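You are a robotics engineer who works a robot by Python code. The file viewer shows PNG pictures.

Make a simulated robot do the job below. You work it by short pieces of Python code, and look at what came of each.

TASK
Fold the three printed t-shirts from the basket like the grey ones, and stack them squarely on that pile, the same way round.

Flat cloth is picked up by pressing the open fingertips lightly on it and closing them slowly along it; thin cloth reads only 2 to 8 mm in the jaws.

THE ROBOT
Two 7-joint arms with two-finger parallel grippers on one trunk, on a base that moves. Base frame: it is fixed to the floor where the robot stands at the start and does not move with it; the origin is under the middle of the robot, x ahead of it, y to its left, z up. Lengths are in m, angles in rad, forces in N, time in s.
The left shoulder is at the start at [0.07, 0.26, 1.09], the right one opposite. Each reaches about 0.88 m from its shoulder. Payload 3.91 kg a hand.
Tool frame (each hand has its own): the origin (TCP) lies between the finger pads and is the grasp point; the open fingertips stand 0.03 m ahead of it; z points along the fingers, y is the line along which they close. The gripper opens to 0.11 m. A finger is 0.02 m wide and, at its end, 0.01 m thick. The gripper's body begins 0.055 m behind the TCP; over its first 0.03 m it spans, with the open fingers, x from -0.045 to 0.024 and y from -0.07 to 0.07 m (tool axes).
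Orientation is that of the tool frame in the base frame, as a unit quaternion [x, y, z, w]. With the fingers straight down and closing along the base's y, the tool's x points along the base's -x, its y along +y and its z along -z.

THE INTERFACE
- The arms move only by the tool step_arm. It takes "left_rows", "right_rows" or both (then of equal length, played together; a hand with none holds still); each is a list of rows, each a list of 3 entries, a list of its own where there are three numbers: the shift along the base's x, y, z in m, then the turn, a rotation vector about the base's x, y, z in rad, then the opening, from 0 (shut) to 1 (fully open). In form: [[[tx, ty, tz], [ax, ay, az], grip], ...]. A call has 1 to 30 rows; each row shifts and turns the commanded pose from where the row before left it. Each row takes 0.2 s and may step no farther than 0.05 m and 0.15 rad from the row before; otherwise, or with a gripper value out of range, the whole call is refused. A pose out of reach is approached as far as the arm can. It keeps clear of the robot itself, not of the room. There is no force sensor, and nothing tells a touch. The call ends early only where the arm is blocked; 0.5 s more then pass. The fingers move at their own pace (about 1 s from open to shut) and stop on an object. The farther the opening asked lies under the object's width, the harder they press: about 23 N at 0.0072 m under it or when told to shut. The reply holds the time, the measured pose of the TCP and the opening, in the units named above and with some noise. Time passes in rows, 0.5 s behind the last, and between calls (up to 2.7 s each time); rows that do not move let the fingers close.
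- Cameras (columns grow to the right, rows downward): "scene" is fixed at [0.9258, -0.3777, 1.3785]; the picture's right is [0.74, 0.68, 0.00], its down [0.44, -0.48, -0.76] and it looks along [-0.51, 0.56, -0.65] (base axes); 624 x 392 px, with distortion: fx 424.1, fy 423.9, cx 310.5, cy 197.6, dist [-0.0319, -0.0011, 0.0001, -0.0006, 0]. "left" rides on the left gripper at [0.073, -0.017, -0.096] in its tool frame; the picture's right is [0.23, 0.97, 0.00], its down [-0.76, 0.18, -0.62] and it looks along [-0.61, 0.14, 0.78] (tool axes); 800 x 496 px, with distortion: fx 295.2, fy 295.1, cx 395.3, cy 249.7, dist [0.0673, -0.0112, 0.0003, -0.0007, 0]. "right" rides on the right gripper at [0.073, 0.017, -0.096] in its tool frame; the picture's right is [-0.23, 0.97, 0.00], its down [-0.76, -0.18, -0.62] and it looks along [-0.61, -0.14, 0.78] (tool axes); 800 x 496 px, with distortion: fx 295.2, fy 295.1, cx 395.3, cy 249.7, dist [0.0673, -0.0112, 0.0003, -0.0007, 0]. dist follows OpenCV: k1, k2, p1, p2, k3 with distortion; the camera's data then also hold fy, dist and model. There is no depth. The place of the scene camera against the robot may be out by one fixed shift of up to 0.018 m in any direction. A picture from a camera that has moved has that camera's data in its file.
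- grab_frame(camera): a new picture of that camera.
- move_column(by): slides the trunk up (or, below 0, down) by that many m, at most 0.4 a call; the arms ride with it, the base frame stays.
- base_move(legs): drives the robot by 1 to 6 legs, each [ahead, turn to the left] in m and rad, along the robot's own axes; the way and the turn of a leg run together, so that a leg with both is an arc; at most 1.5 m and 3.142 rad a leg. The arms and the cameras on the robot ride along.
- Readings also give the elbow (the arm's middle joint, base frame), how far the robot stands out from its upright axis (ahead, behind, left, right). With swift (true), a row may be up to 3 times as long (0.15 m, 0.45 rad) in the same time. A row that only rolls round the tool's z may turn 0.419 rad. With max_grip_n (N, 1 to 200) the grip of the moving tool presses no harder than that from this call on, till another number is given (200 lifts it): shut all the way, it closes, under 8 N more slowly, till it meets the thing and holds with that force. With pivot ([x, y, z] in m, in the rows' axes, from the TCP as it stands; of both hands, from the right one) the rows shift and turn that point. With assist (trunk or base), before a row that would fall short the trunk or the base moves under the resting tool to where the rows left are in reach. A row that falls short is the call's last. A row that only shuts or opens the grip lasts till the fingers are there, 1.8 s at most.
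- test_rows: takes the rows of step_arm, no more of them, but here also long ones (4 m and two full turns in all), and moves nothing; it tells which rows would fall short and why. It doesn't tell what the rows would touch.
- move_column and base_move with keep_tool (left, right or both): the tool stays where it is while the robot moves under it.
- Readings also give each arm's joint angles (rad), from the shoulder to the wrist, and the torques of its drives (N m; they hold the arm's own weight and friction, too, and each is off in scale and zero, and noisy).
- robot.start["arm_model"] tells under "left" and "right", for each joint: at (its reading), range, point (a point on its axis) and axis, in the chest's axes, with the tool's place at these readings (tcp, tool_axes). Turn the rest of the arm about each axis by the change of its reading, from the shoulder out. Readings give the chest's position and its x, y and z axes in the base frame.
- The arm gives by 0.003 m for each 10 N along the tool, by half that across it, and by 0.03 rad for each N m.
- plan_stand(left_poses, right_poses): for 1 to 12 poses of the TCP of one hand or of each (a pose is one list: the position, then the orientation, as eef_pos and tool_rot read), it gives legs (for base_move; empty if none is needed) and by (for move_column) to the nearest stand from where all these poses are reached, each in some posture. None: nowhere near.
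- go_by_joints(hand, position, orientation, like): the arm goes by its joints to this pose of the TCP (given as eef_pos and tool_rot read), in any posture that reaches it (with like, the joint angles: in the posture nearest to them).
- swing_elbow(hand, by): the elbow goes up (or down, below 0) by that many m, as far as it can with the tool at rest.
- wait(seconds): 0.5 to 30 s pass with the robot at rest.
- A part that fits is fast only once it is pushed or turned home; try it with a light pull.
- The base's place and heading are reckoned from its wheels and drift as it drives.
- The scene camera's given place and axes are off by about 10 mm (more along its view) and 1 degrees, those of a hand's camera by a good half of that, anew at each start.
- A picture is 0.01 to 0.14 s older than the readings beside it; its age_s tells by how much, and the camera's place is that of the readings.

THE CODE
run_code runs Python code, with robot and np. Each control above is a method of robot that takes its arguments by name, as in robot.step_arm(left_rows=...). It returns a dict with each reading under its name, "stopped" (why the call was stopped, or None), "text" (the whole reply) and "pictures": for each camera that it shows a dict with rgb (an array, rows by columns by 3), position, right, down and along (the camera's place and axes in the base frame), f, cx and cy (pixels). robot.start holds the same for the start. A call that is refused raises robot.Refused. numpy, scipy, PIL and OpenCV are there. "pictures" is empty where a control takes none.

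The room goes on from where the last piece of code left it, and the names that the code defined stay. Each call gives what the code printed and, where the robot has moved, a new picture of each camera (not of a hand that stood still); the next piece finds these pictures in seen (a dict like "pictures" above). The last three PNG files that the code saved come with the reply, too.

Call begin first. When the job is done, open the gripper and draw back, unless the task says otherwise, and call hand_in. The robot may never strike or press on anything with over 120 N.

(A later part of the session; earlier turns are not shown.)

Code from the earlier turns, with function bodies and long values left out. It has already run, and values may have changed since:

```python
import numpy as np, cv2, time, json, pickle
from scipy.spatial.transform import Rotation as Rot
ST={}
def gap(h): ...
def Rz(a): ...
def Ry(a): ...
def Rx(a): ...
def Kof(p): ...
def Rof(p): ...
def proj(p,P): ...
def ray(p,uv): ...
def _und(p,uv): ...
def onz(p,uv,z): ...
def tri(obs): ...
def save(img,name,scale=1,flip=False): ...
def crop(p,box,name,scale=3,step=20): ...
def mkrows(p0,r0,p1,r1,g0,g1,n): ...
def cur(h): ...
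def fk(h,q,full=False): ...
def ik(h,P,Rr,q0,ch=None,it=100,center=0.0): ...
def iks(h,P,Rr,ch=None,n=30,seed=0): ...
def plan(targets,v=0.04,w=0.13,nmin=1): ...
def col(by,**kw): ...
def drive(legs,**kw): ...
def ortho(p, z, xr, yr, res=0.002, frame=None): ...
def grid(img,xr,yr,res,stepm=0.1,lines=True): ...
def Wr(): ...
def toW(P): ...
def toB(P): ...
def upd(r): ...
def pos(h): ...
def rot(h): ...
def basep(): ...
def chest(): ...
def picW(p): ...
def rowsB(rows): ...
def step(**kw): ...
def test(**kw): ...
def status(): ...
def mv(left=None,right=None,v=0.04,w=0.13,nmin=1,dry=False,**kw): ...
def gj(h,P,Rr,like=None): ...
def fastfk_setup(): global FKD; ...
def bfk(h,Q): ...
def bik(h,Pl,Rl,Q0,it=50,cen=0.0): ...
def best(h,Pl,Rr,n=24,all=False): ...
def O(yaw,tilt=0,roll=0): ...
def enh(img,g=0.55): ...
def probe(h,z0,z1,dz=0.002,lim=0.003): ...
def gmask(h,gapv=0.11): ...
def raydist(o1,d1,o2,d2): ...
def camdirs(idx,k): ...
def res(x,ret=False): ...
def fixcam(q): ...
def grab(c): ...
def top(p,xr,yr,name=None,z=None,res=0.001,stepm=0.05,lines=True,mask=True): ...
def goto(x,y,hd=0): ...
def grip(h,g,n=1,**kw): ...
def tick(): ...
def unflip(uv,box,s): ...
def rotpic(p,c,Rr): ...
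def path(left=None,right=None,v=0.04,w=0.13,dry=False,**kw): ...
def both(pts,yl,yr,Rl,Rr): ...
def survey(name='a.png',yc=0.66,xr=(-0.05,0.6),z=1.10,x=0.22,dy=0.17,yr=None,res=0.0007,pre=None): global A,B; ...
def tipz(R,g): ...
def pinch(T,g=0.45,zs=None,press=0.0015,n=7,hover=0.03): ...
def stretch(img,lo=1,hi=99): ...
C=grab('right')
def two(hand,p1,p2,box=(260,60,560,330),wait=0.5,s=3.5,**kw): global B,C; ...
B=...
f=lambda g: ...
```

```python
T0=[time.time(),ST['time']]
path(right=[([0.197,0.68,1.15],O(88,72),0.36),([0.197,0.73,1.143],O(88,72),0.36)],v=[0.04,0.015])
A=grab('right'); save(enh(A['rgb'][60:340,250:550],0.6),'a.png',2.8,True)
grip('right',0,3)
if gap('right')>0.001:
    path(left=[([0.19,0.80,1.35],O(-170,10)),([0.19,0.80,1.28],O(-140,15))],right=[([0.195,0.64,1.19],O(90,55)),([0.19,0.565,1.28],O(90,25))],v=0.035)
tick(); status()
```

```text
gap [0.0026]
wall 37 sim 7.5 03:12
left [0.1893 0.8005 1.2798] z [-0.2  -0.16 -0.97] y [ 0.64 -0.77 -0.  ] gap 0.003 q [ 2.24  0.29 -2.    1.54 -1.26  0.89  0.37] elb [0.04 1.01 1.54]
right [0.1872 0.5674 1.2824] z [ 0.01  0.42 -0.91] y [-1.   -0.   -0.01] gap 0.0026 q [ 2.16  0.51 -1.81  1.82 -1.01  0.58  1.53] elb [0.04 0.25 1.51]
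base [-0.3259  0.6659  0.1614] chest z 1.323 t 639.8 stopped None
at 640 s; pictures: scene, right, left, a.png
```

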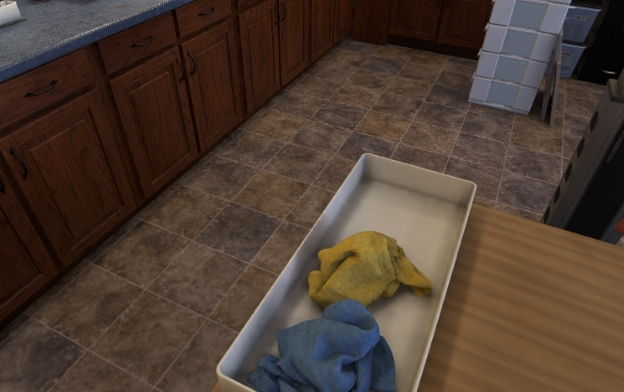

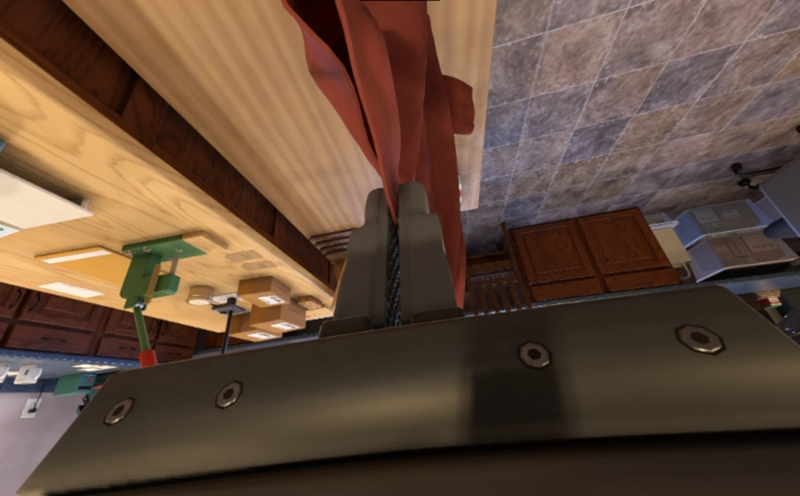

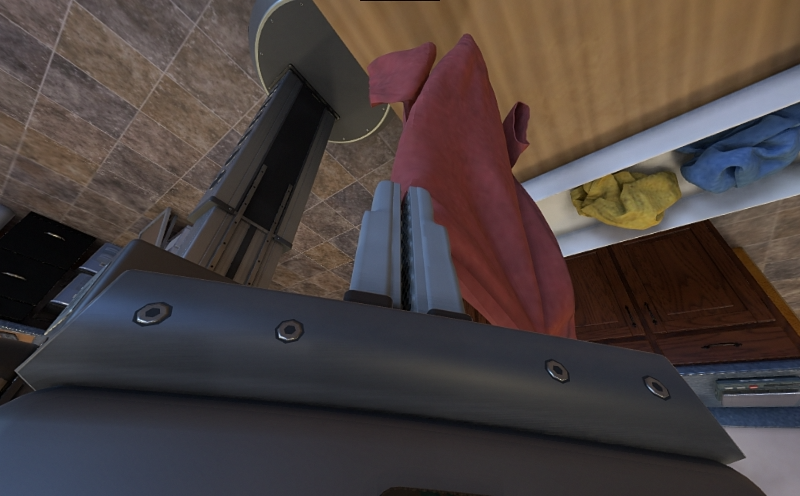

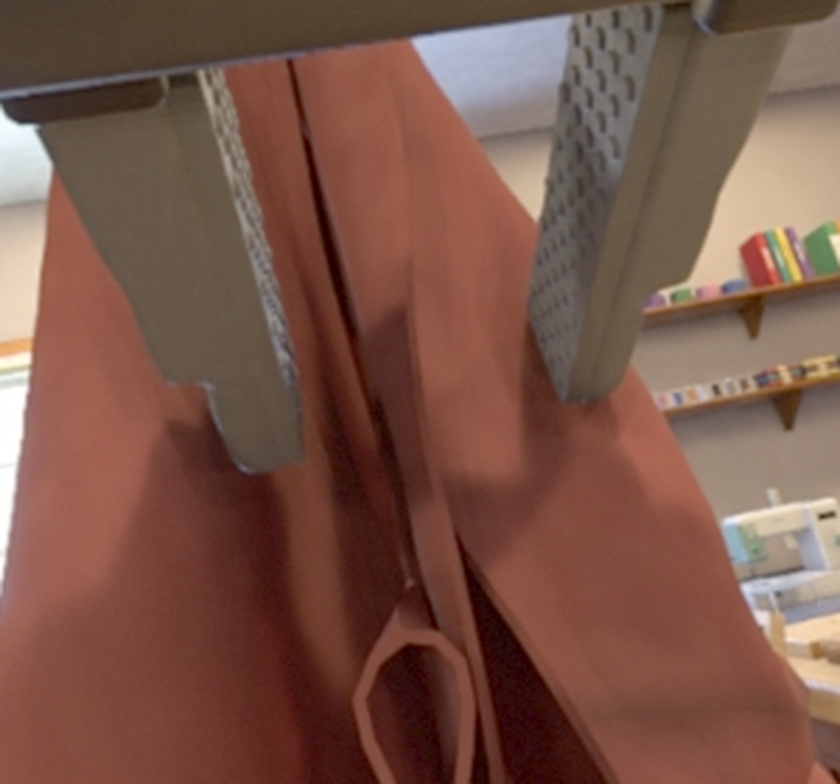

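```python
T0=[time.time(),ST['time']]
P=dict(left=[([0.19,0.56,1.27],O(-110,25))],right=[([0.19,0.305,1.27],O(90,15))])
if path(**P,dry=True): path(**P)
upd(robot.wait(seconds=0.6))
S=grab('scene'); crop(enh(S['rgb'],0.7),(374,0,624,300),'a.png',3.2)
tick(); status()
```

```text
7 rows; every row is in reach
wall 28 sim 5.5 03:15
left [0.1889 0.556  1.2694] z [-0.15 -0.4  -0.91] y [ 0.94 -0.34 -0.  ] gap 0.0028 q [ 2.02 -0.06 -1.7   1.27 -1.11  0.69  1.2 ] elb [0.09 0.88 1.49]
right [0.1866 0.3047 1.2724] z [ 0.01  0.26 -0.97] y [-1.   -0.   -0.01] gap 0.0026 q [ 2.4   0.83 -2.22  1.71 -1.28  0.7   0.85] elb [-0.05  0.15  1.52]
base [-0.3259  0.6659  0.1614] chest z 1.3291 t 645.3 stopped None
at 645 s; pictures: scene, right, left, a.png
```

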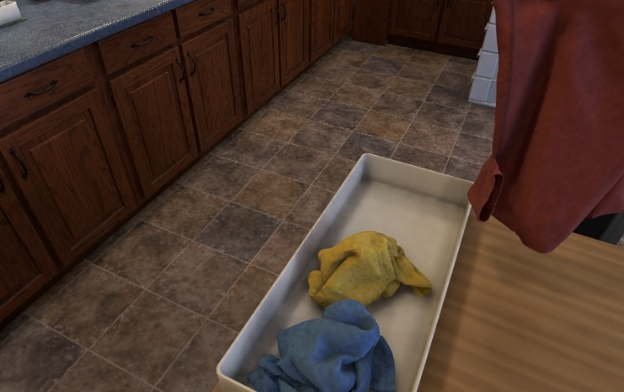

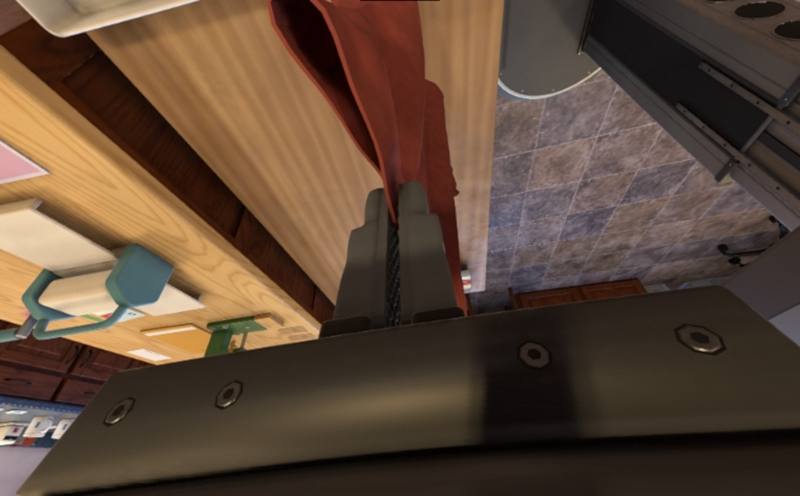

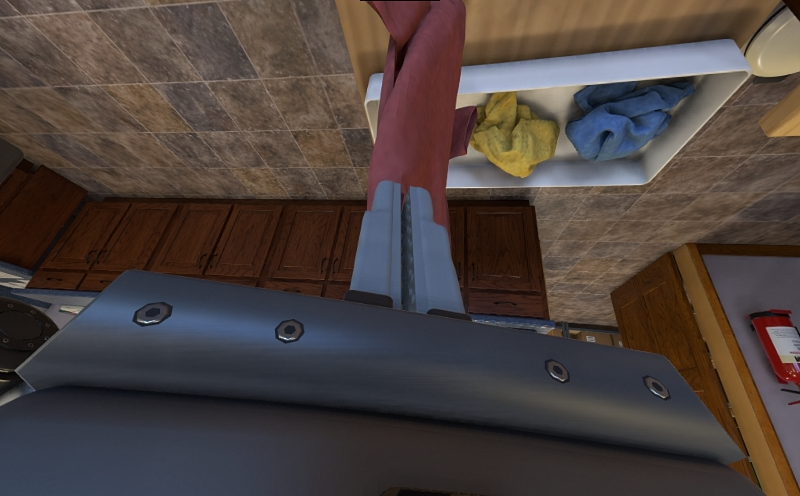

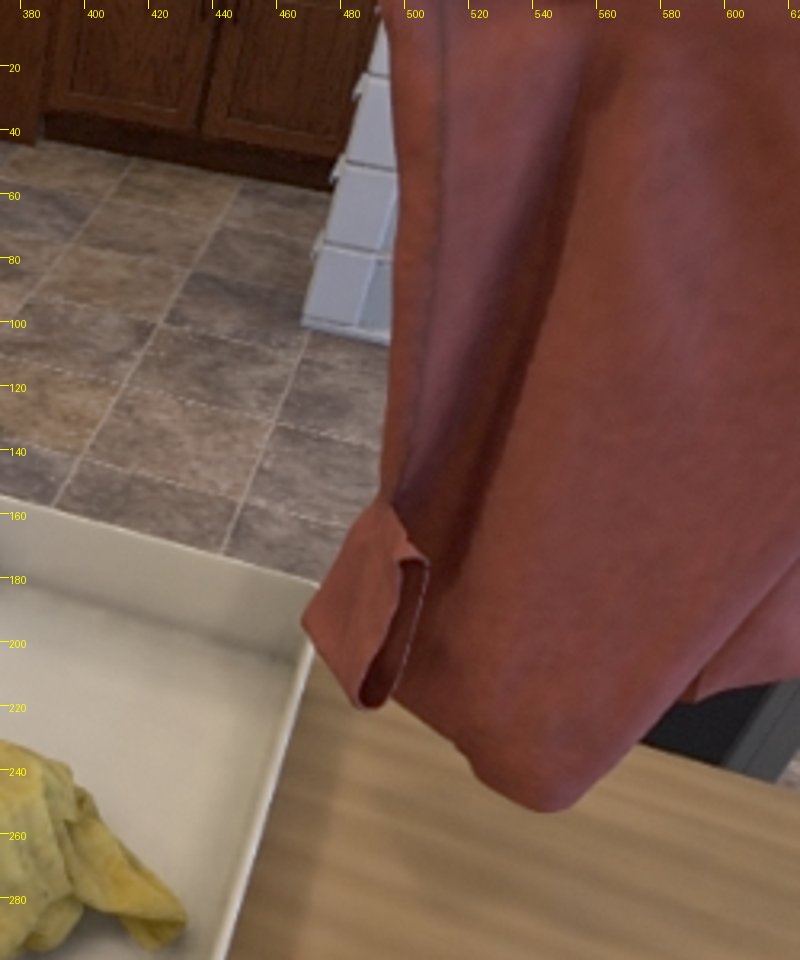

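```python
T0=[time.time(),ST['time']]
path(left=[([0.07,0.80,1.22],O(-95,12))],right=[([0.07,0.545,1.22],O(90,12))])
col(-0.22,keep_tool='both')
P=both([(0.06,1.18,0),(0.13,1.05,0),(0.30,0.87,10),(0.40,0.81,25),(0.46,0.79,30)],0.80,0.54,O(-92,12),O(90,12))
if path(**P,dry=True):
    path(**P,v=0.04)
    grip(['left','right'],0.35)
    survey(pre=[([0.43,0.82,0.87],),([0.43,0.52,0.87],)],x=0.27,z=1.08)
tick(); status()
```

```text
18 rows; every row is in reach
gap [0.0386, 0.0388]
wall 114 sim 15.7 03:17
left [0.2694 0.8311 1.0812] z [ 0.03  0.14 -0.99] y [ 0.98 -0.18  0.  ] gap 0.1101 q [ 2.32  0.03 -2.32  1.26 -1.31  0.83  0.83] elb [0.04 0.92 1.35]
right [0.2725 0.4907 1.0818] z [ 0.03 -0.14 -0.99] y [-0.98 -0.17 -0.01] gap 0.1101 q [ 2.32  0.07 -2.32  1.28 -1.31  0.81  0.83] elb [0.04 0.4  1.35]
base [-0.326   0.6659  0.1614] chest z 1.1087 t 661.0 stopped None
at 661 s; pictures: scene, right, left, a.png
```

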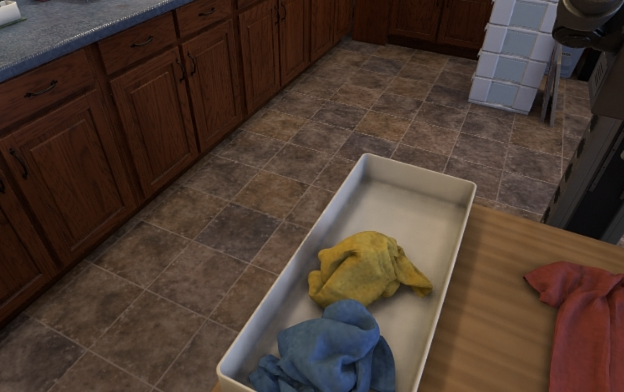

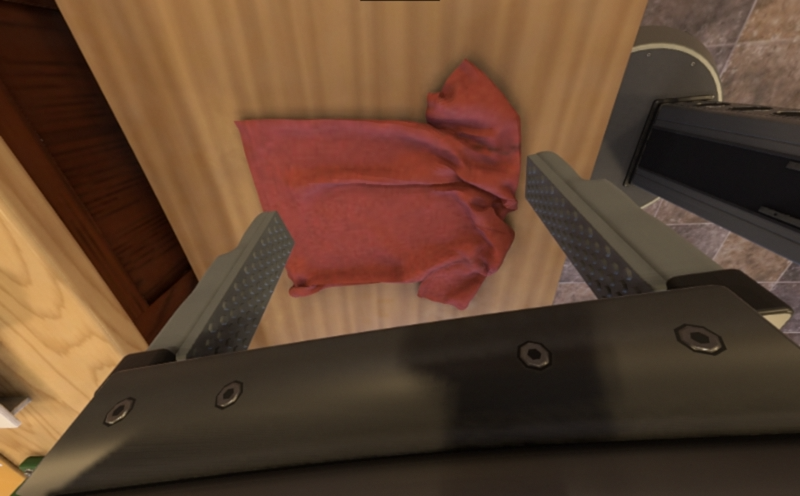

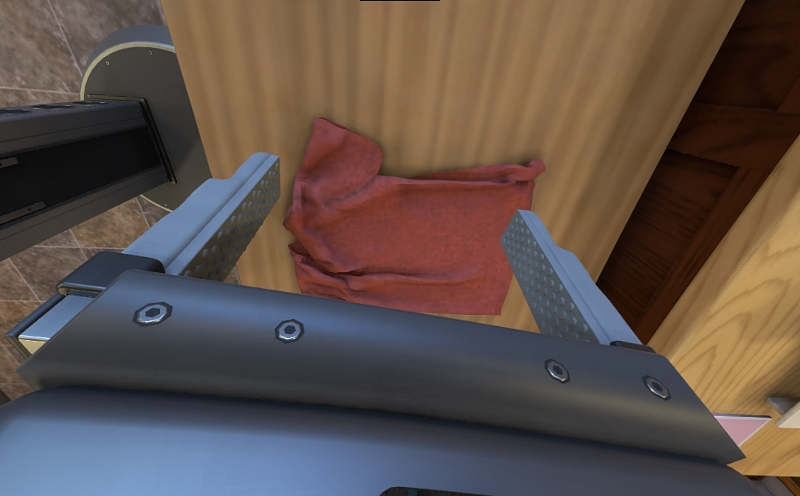

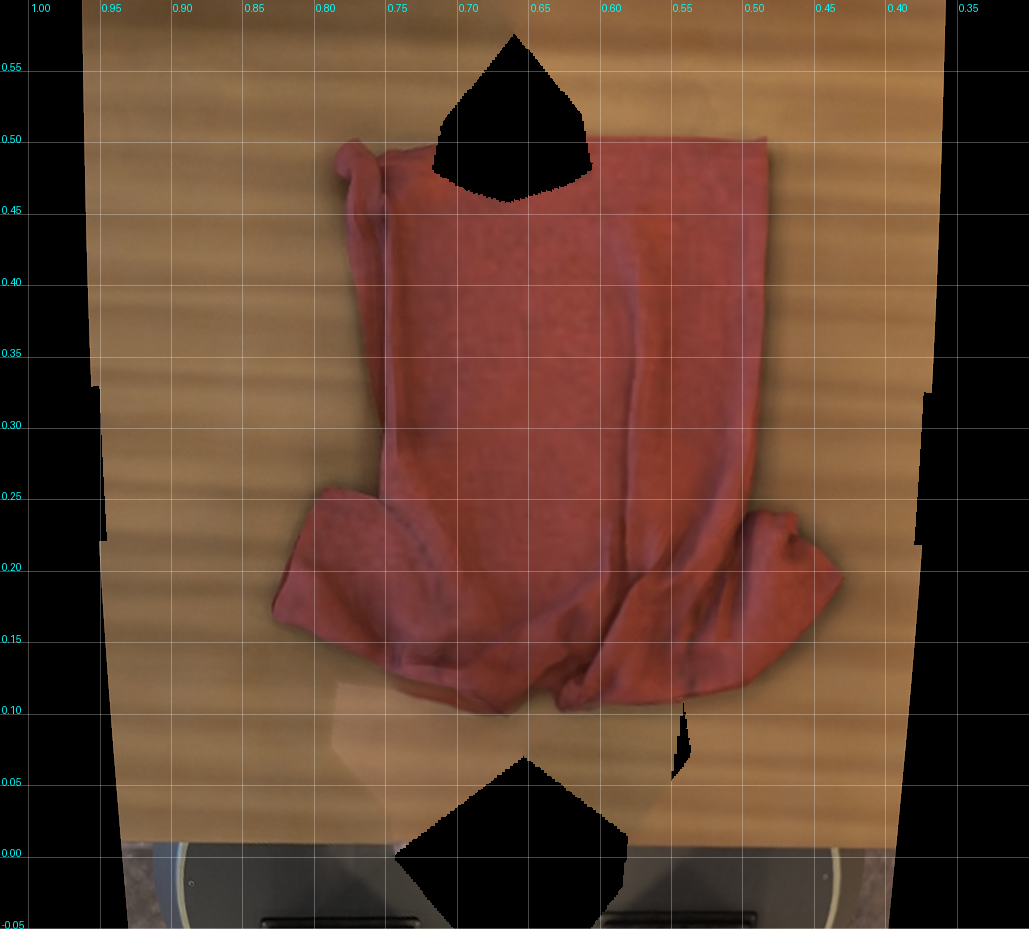

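```python
T0=[time.time(),ST['time']]
pinch({'left':((0.135,0.748),O(-100,0)),'right':((0.124,0.532),O(90,0))},g=0.42,n=6)
path(left=[([0.15,0.77,0.86],),([0.28,0.795,1.08],O(-90,5))],right=[([0.14,0.53,0.86],),([0.28,0.54,1.08],O(90,5))],v=0.04)
col(0.2)
P=dict(left=[([0.19,0.56,1.25],O(-90,22))],right=[([0.19,0.29,1.25],O(90,0))])
if path(**P,dry=True): path(**P)
upd(robot.wait(seconds=0.6))
S=grab('scene'); crop(enh(S['rgb'],0.7),(374,0,624,300),'a.png',3.2)
tick(); status()
```

```text
{'left': array([-0.0007,  0.0001,  0.004 ]), 'right': array([-0.0003, -0.    ,  0.0035])}
gap {'left': 0.0033, 'right': 0.0073}
7 rows; every row is in reach
wall 115 sim 19.4 03:19
left [0.1896 0.5583 1.2485] z [ 0.   -0.38 -0.93] y [1. 0. 0.] gap 0.0033 q [ 2.07 -0.04 -1.72  1.41 -1.05  0.53  1.65] elb [0.08 0.88 1.49]
right [0.1894 0.2886 1.2503] z [ 0.    0.01 -1.  ] y [-1.   -0.01 -0.  ] gap 0.0023 q [ 2.45  0.69 -2.35  1.72 -1.33  0.61  0.85] elb [-0.04  0.18  1.53]
base [-0.3259  0.6659  0.1614] chest z 1.3105 t 680.4 stopped None
at 681 s; pictures: scene, right, left, a.png
```

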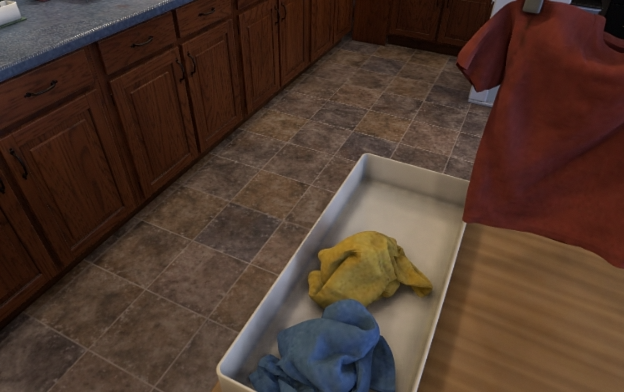

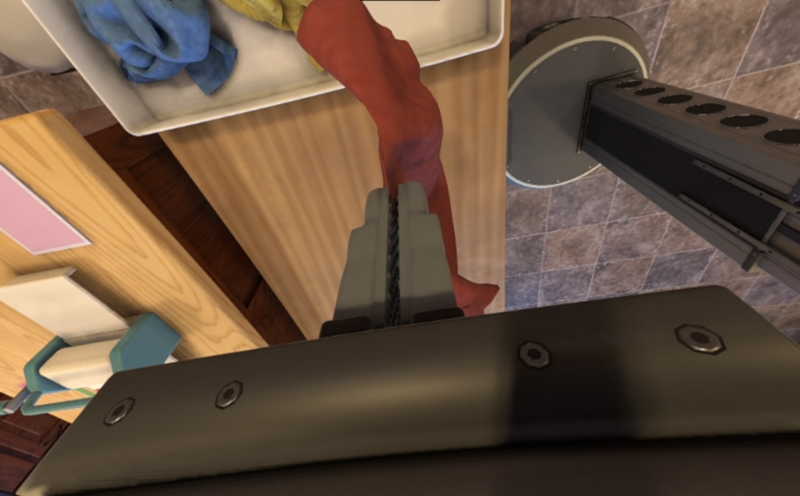

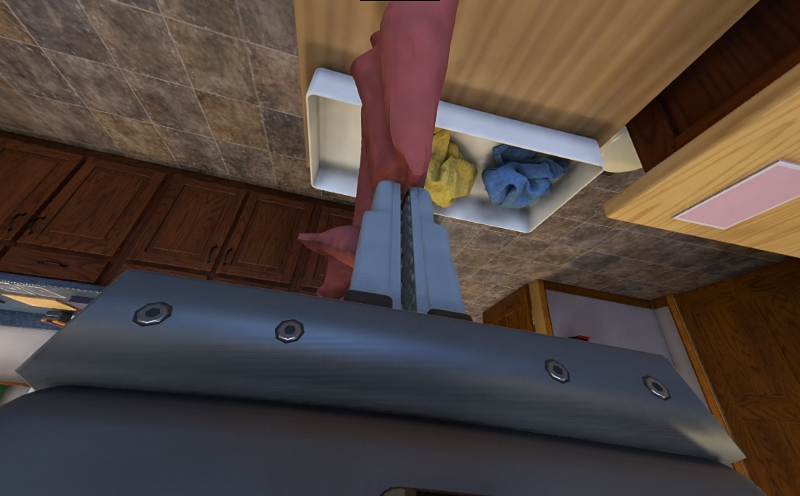

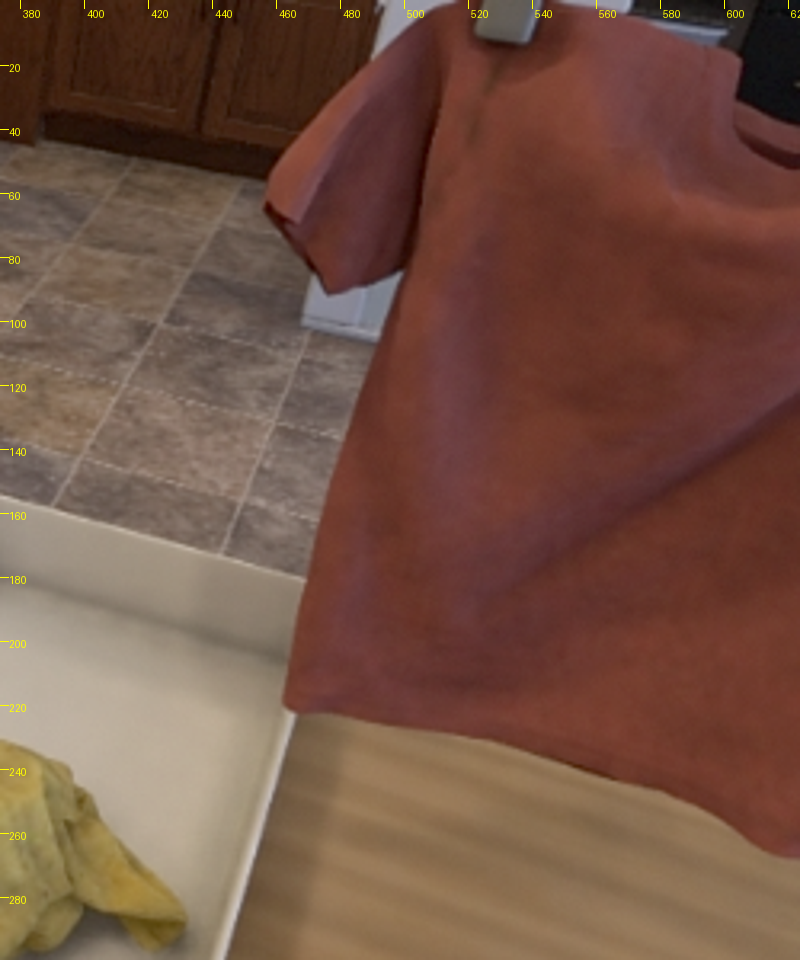

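```python
T0=[time.time(),ST['time']]
P=dict(left=[([0.17,0.47,1.25],O(-90,30))],right=[([0.17,0.20,1.25],O(90,-5))])
if path(**P,dry=True): path(**P,v=0.03)
upd(robot.wait(seconds=0.6))
g=np.mean([grab('scene')['rgb'].astype(float) for i in range(3)],0); crop(enh(g,0.6),(444,0,624,130),'a.png',6)
tick(); status()
```

```text
3 rows; every row is in reach
wall 22 sim 4.6 03:20
left [0.1674 0.4694 1.2497] z [ 0.01 -0.5  -0.87] y [1.   0.01 0.  ] gap 0.0033 q [ 2.02 -0.18 -1.66  1.32 -0.95  0.44  1.74] elb [0.08 0.83 1.47]
right [0.1698 0.1998 1.2511] z [-0.   -0.09 -1.  ] y [-1. -0.  0.] gap 0.0023 q [ 2.53  0.78 -2.5   1.68 -1.41  0.54  0.63] elb [-0.07  0.16  1.53]
base [-0.3259  0.6659  0.1614] chest z 1.3101 t 685.0 stopped None
at 685 s; pictures: scene, right, left, a.png
```

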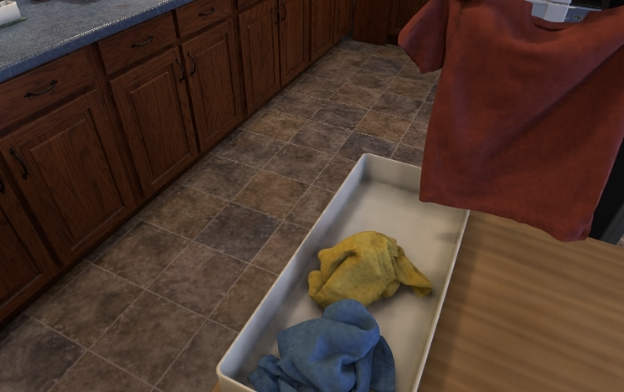

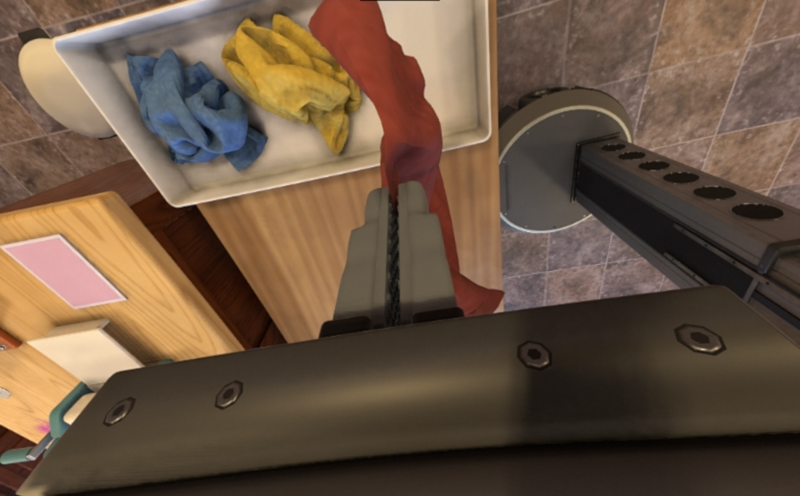

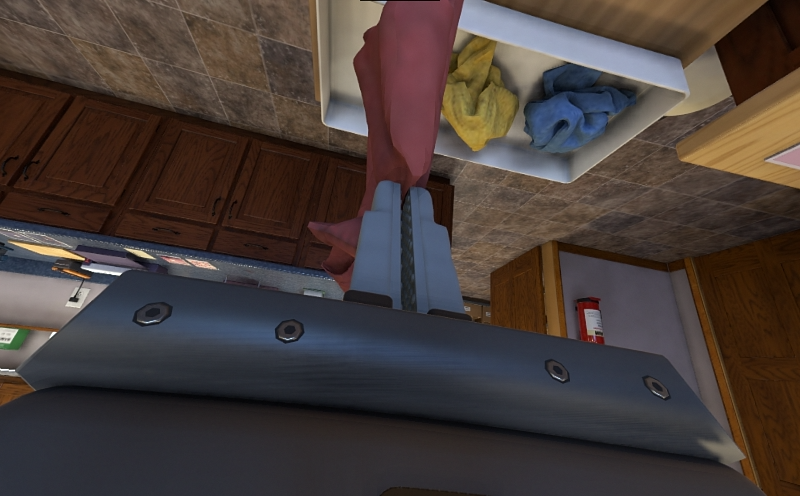

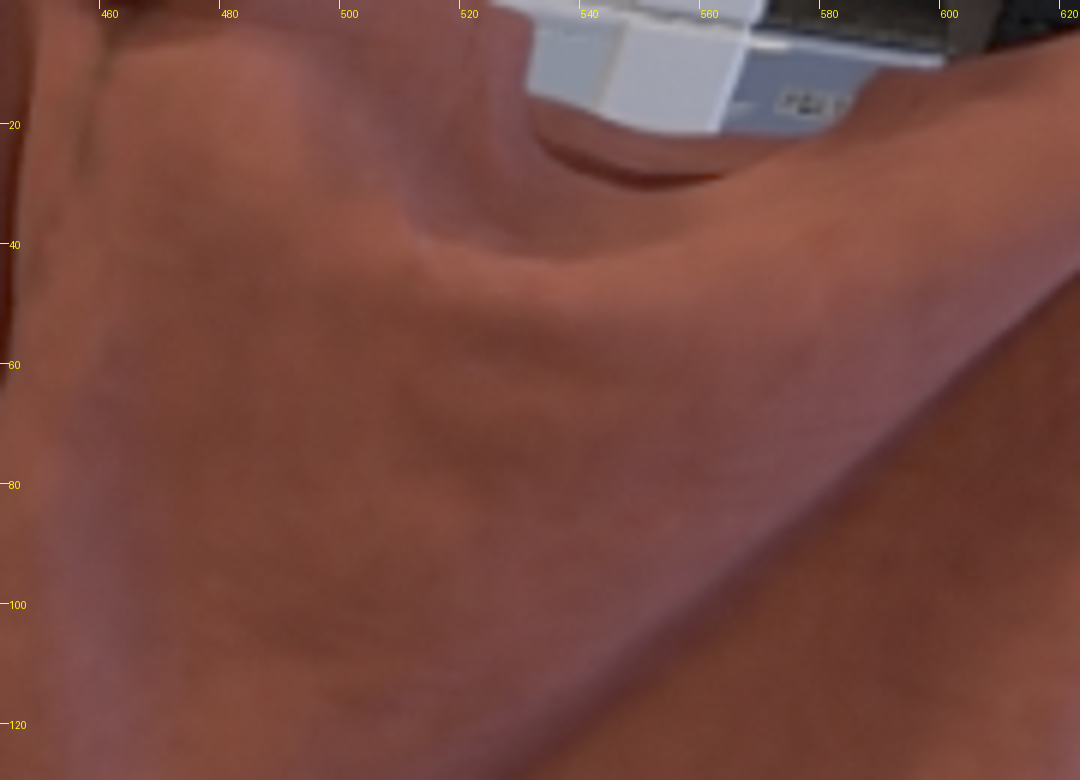

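```python
T0=[time.time(),ST['time']]
def lean(R,az,ang):
    """lean the fingers' direction by ang toward azimuth az"""
    a=np.radians(az); return Rot.from_rotvec(np.radians(ang)*np.array([np.sin(a),-np.cos(a),0]))*R
path(left=[([0.19,0.92,1.25],O(-100,10))],right=[([0.19,0.65,1.25],O(85,10))],v=0.045)
col(-0.2,keep_tool='both')
LL=[([0.29,0.99,1.22],lean(O(-135),0,20)),([0.345,0.98,1.19],lean(O(-170),0,25)),([0.345,0.97,1.15],lean(O(-170),0,25)),([0.345,0.90,1.04],lean(O(-170),-20,25)),([0.345,0.72,0.85],lean(O(-170),-40,32)),([0.345,0.63,0.795],lean(O(-170),-45,38)),([0.345,0.585,0.775],lean(O(-170),-45,40))]
RR=[([0.11,0.80,1.22],lean(O(55),70,20)),([0.08,0.96,1.19],lean(O(35),70,35)),([0.08,0.96,1.15],lean(O(35),70,35)),([0.08,0.90,1.04],lean(O(35),70,25)),([0.08,0.72,0.85],lean(O(35),90,10)),([0.08,0.63,0.795],lean(O(35),90,10)),([0.08,0.585,0.78],lean(O(35),90,10))]
path(left=LL,right=RR,dry=True)
tick(); status()
```

```text
29 rows; right hand would fall short: row 10, 11 (row 10: the arm would meet the robot's body; short by 0.027 m and 0.07 rad; another posture of the arm reaches the last pose; with assist the robot looks for a place from which the rows are in reach)
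wall 52 sim 9.3 03:21
left [0.1895 0.919  1.2504] z [-0.03 -0.18 -0.98] y [ 0.99 -0.17  0.  ] gap 0.0033 q [ 2.67  0.19 -2.56  1.22 -1.46  1.34  0.38] elb [-0.06  0.98  1.43]
right [0.1903 0.6523 1.2525] z [ 0.02  0.17 -0.98] y [-1.    0.08 -0.  ] gap 0.0023 q [ 2.61 -0.12 -2.24  1.09 -1.19  1.32  1.3 ] elb [-0.04  0.48  1.42]
base [-0.3259  0.6659  0.1614] chest z 1.11 t 694.3 stopped None
at 694 s; pictures: scene, right, left
```

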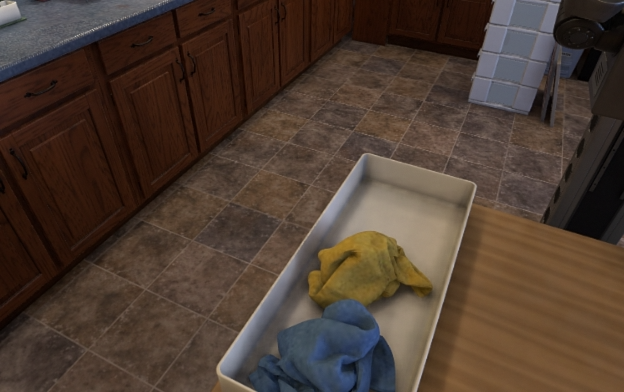

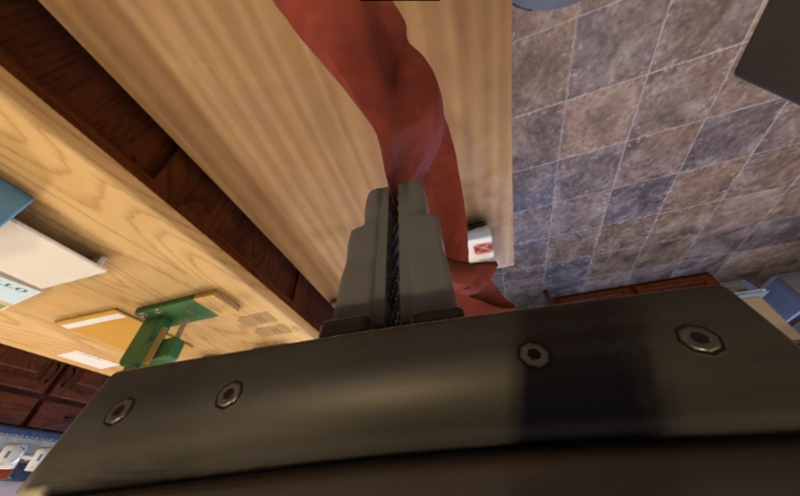

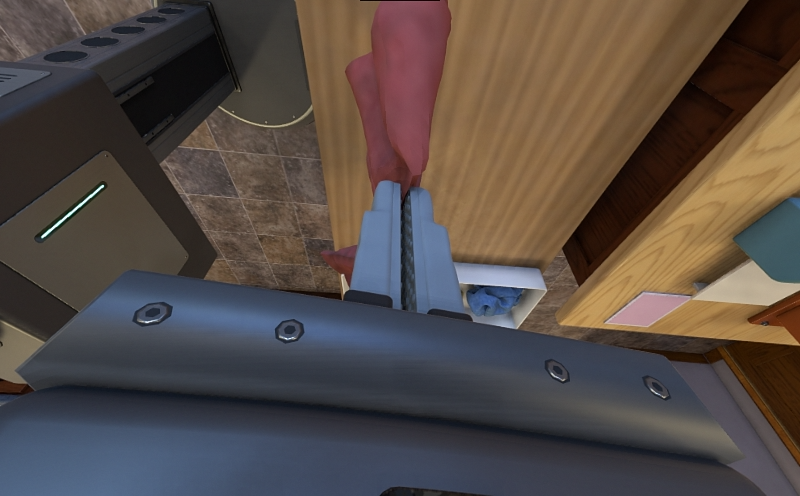

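```python
def mk(y0,a0,yawR):
    LL=[([0.29,y0+0.03,1.22],lean(O(-135),0,20)),([0.345,y0+0.01,1.19],lean(O(-170),-10,30)),([0.345,y0,1.15],lean(O(-170),-10,30)),([0.345,y0-0.07,1.04],lean(O(-170),-20,28)),([0.345,y0-0.25,0.85],lean(O(-170),-40,32)),([0.345,y0-0.34,0.795],lean(O(-170),-45,38)),([0.345,y0-0.385,0.775],lean(O(-170),-45,42))]
    RR=[([0.11,y0-0.16,1.22],lean(O(65),80,30)),([0.08,y0-0.01,1.19],lean(O(yawR),85,a0)),([0.08,y0-0.01,1.15],lean(O(yawR),85,a0)),([0.08,y0-0.07,1.04],lean(O(yawR),85,a0-10)),([0.08,y0-0.25,0.85],lean(O(yawR),90,25)),([0.08,y0-0.34,0.795],lean(O(yawR),90,20)),([0.08,y0-0.385,0.78],lean(O(yawR),90,20))]
    return dict(left=LL,right=RR)
for a in [(0.97,55,40),(0.92,50,40),(0.92,40,40)]:
    print(a); path(**mk(*a),dry=True)
```

```text
(0.97, 55, 40)
29 rows; every row is in reach
(0.92, 50, 40)
29 rows; every row is in reach
(0.92, 40, 40)
29 rows; every row is in reach
at 695 s; pictures: scene
```

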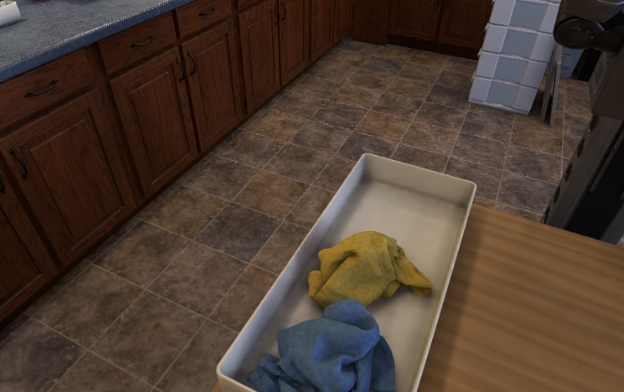

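```python
T0=[time.time(),ST['time']]
def tp(P,R,g=None,d=0.025): 
    return (np.array(P,float)-R.as_matrix()[:,2]*d,R) if g is None else (np.array(P,float)-R.as_matrix()[:,2]*d,R,g)
def mk(y0,a0,yawR,xf=0.345,xn=0.088):
    ys=[0,0,-0.07,-0.25,-0.34,-0.39]; zs=[1.17,1.13,1.02,0.83,0.775,0.756]
    LL=[tp([0.29,y0+0.03,1.20],lean(O(-135),0,20))]+[tp([xf,y0+y,z],lean(O(-170),az,a)) for y,z,az,a in zip(ys,zs,[-10,-10,-20,-40,-45,-45],[30,30,28,32,38,42])]
    RR=[tp([0.11,y0-0.15,1.20],lean(O(65),80,30))]+[tp([xn,y0+y,z],lean(O(yawR),85,a)) for y,z,a in zip(ys,zs,[a0,a0,a0-10,25,20,20])]
    return dict(left=LL,right=RR)
P=mk(0.95,50,40)
if path(**P,dry=True):
    path(left=P['left'][:2],right=P['right'][:2],v=0.035,w=0.1); upd(robot.wait(seconds=0.6))
    path(left=P['left'][2:],right=P['right'][2:],v=0.03)
tick(); status()
```

```text
28 rows; every row is in reach
wall 55 sim 10.2 03:23
left [0.3323 0.5725 0.7738] z [ 0.48 -0.48 -0.74] y [ 0.02 -0.84  0.55] gap 0.0033 q [ 1.53 -0.02 -2.06  1.24 -0.44 -0.24 -0.15] elb [0.12 0.89 1.08]
right [0.0859 0.5483 0.7783] z [ 0.03  0.34 -0.94] y [-0.65  0.72  0.25] gap 0.0023 q [ 1.53  0.57 -1.85  2.19 -0.98 -0.23  2.4 ] elb [0.09 0.23 1.08]
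base [-0.3259  0.6659  0.1614] chest z 1.1085 t 704.5 stopped None
at 705 s; pictures: scene, right, left
```

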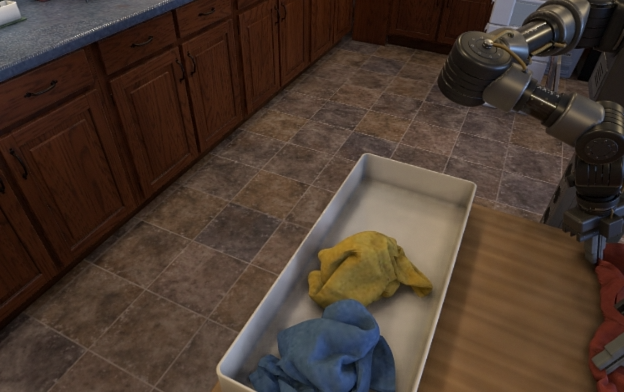

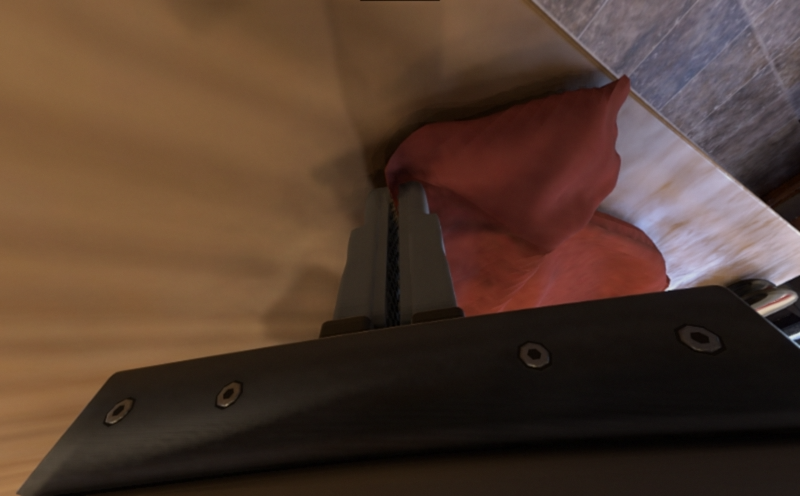

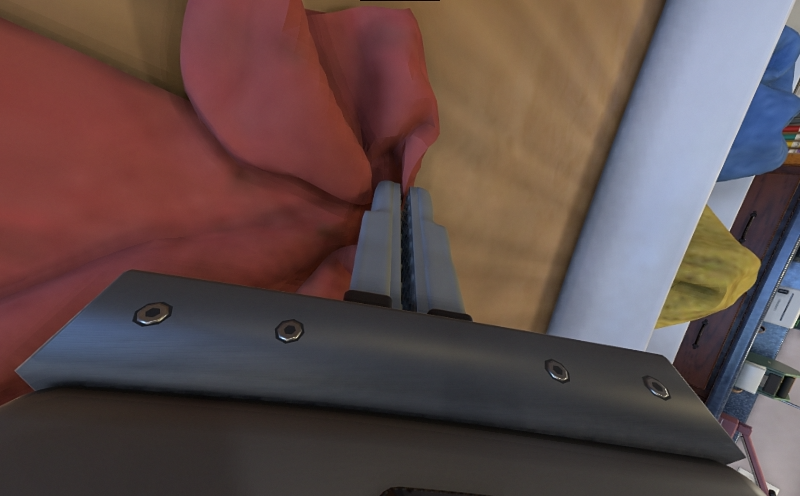

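```python
T0=[time.time(),ST['time']]
def release(hs,g=0.3,up=0.06,dz0=0.006):
    path(**{h:[(cur(h)[0]+[0,0,dz0],None,g),(None,None,g),(cur(h)[0]+[0,0,up]-0.02*cur(h)[1].as_matrix()[:,2],None,g)] for h in hs},v=0.025)
release(['left','right'])
survey(yc=0.74,x=0.22,z=1.08,pre=[([0.28,0.75,0.95],O(-140,0)),([0.12,0.52,0.95],O(65,0))])
tick(); status()
```

```text
wall 19 sim 6.2 03:24
left [0.2189 0.9108 1.0778] z [ 0.03  0.14 -0.99] y [ 0.98 -0.18  0.  ] gap 0.11 q [ 2.4   0.31 -2.26  1.62 -1.31  0.68  0.91] elb [0.01 1.02 1.37]
right [0.22   0.568  1.0807] z [ 0.02 -0.13 -0.99] y [-0.99 -0.17  0.01] gap 0.1095 q [ 2.37  0.   -2.19  1.46 -1.25  0.81  1.11] elb [0.03 0.43 1.37]
base [-0.3259  0.6659  0.1614] chest z 1.1083 t 710.7 stopped None
at 711 s; pictures: scene, right, left, a.png
```

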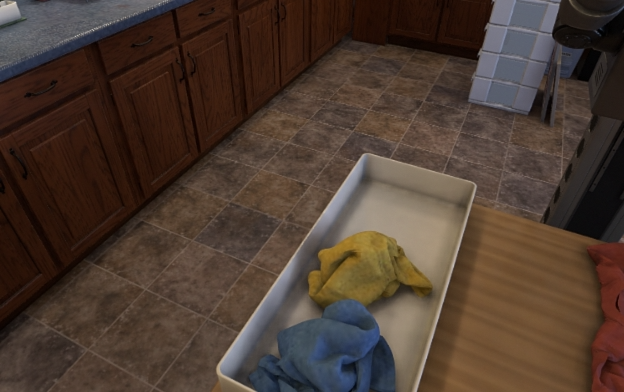

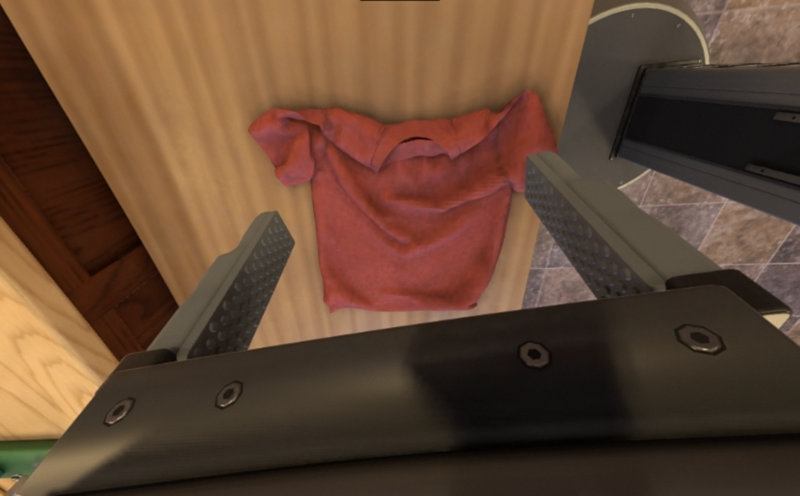

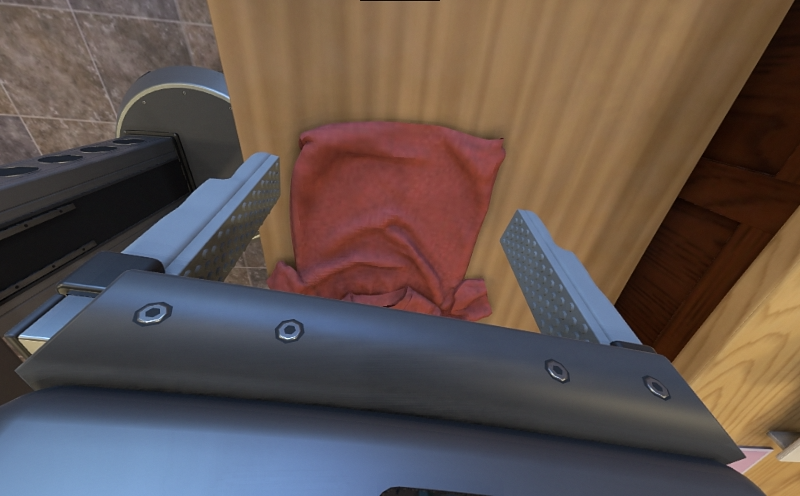

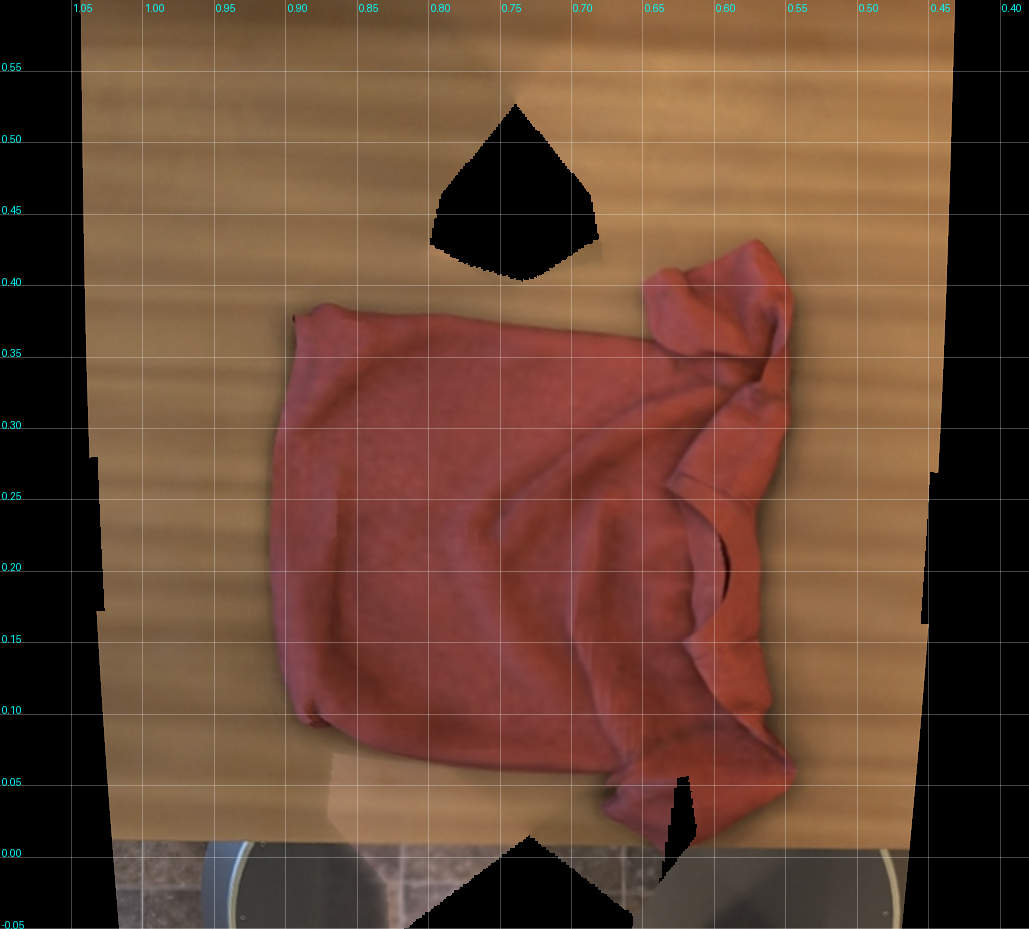

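```python
T0=[time.time(),ST['time']]
path(left=[([0.23,1.0,0.86],O(-100,25))],right=[([0.21,0.53,0.88],O(100,10))],v=0.048)
A=grab('left');B=grab('right'); save(enh(A['rgb'][0:330,100:700],0.7),'a.png',2.2,True); save(enh(B['rgb'][0:330,100:700],0.7),'b.png',2.2,True)
tick(); status()
```

```text
wall 5 sim 2.2 03:24
left [0.2296 1.0003 0.8588] z [-0.07 -0.42 -0.91] y [ 0.98 -0.18  0.01] gap 0.11 q [ 1.88  0.8  -2.16  1.53 -0.95  0.59  0.63] elb [0.02 1.18 1.18]
right [0.2101 0.5288 0.8786] z [-0.04  0.17 -0.98] y [-0.98 -0.18  0.01] gap 0.1095 q [ 1.98  0.36 -2.16  1.76 -0.9   0.36  1.25] elb [0.09 0.3  1.24]
base [-0.3259  0.6659  0.1614] chest z 1.1072 t 712.9 stopped None
at 713 s; pictures: scene, right, left, a.png, b.png
```

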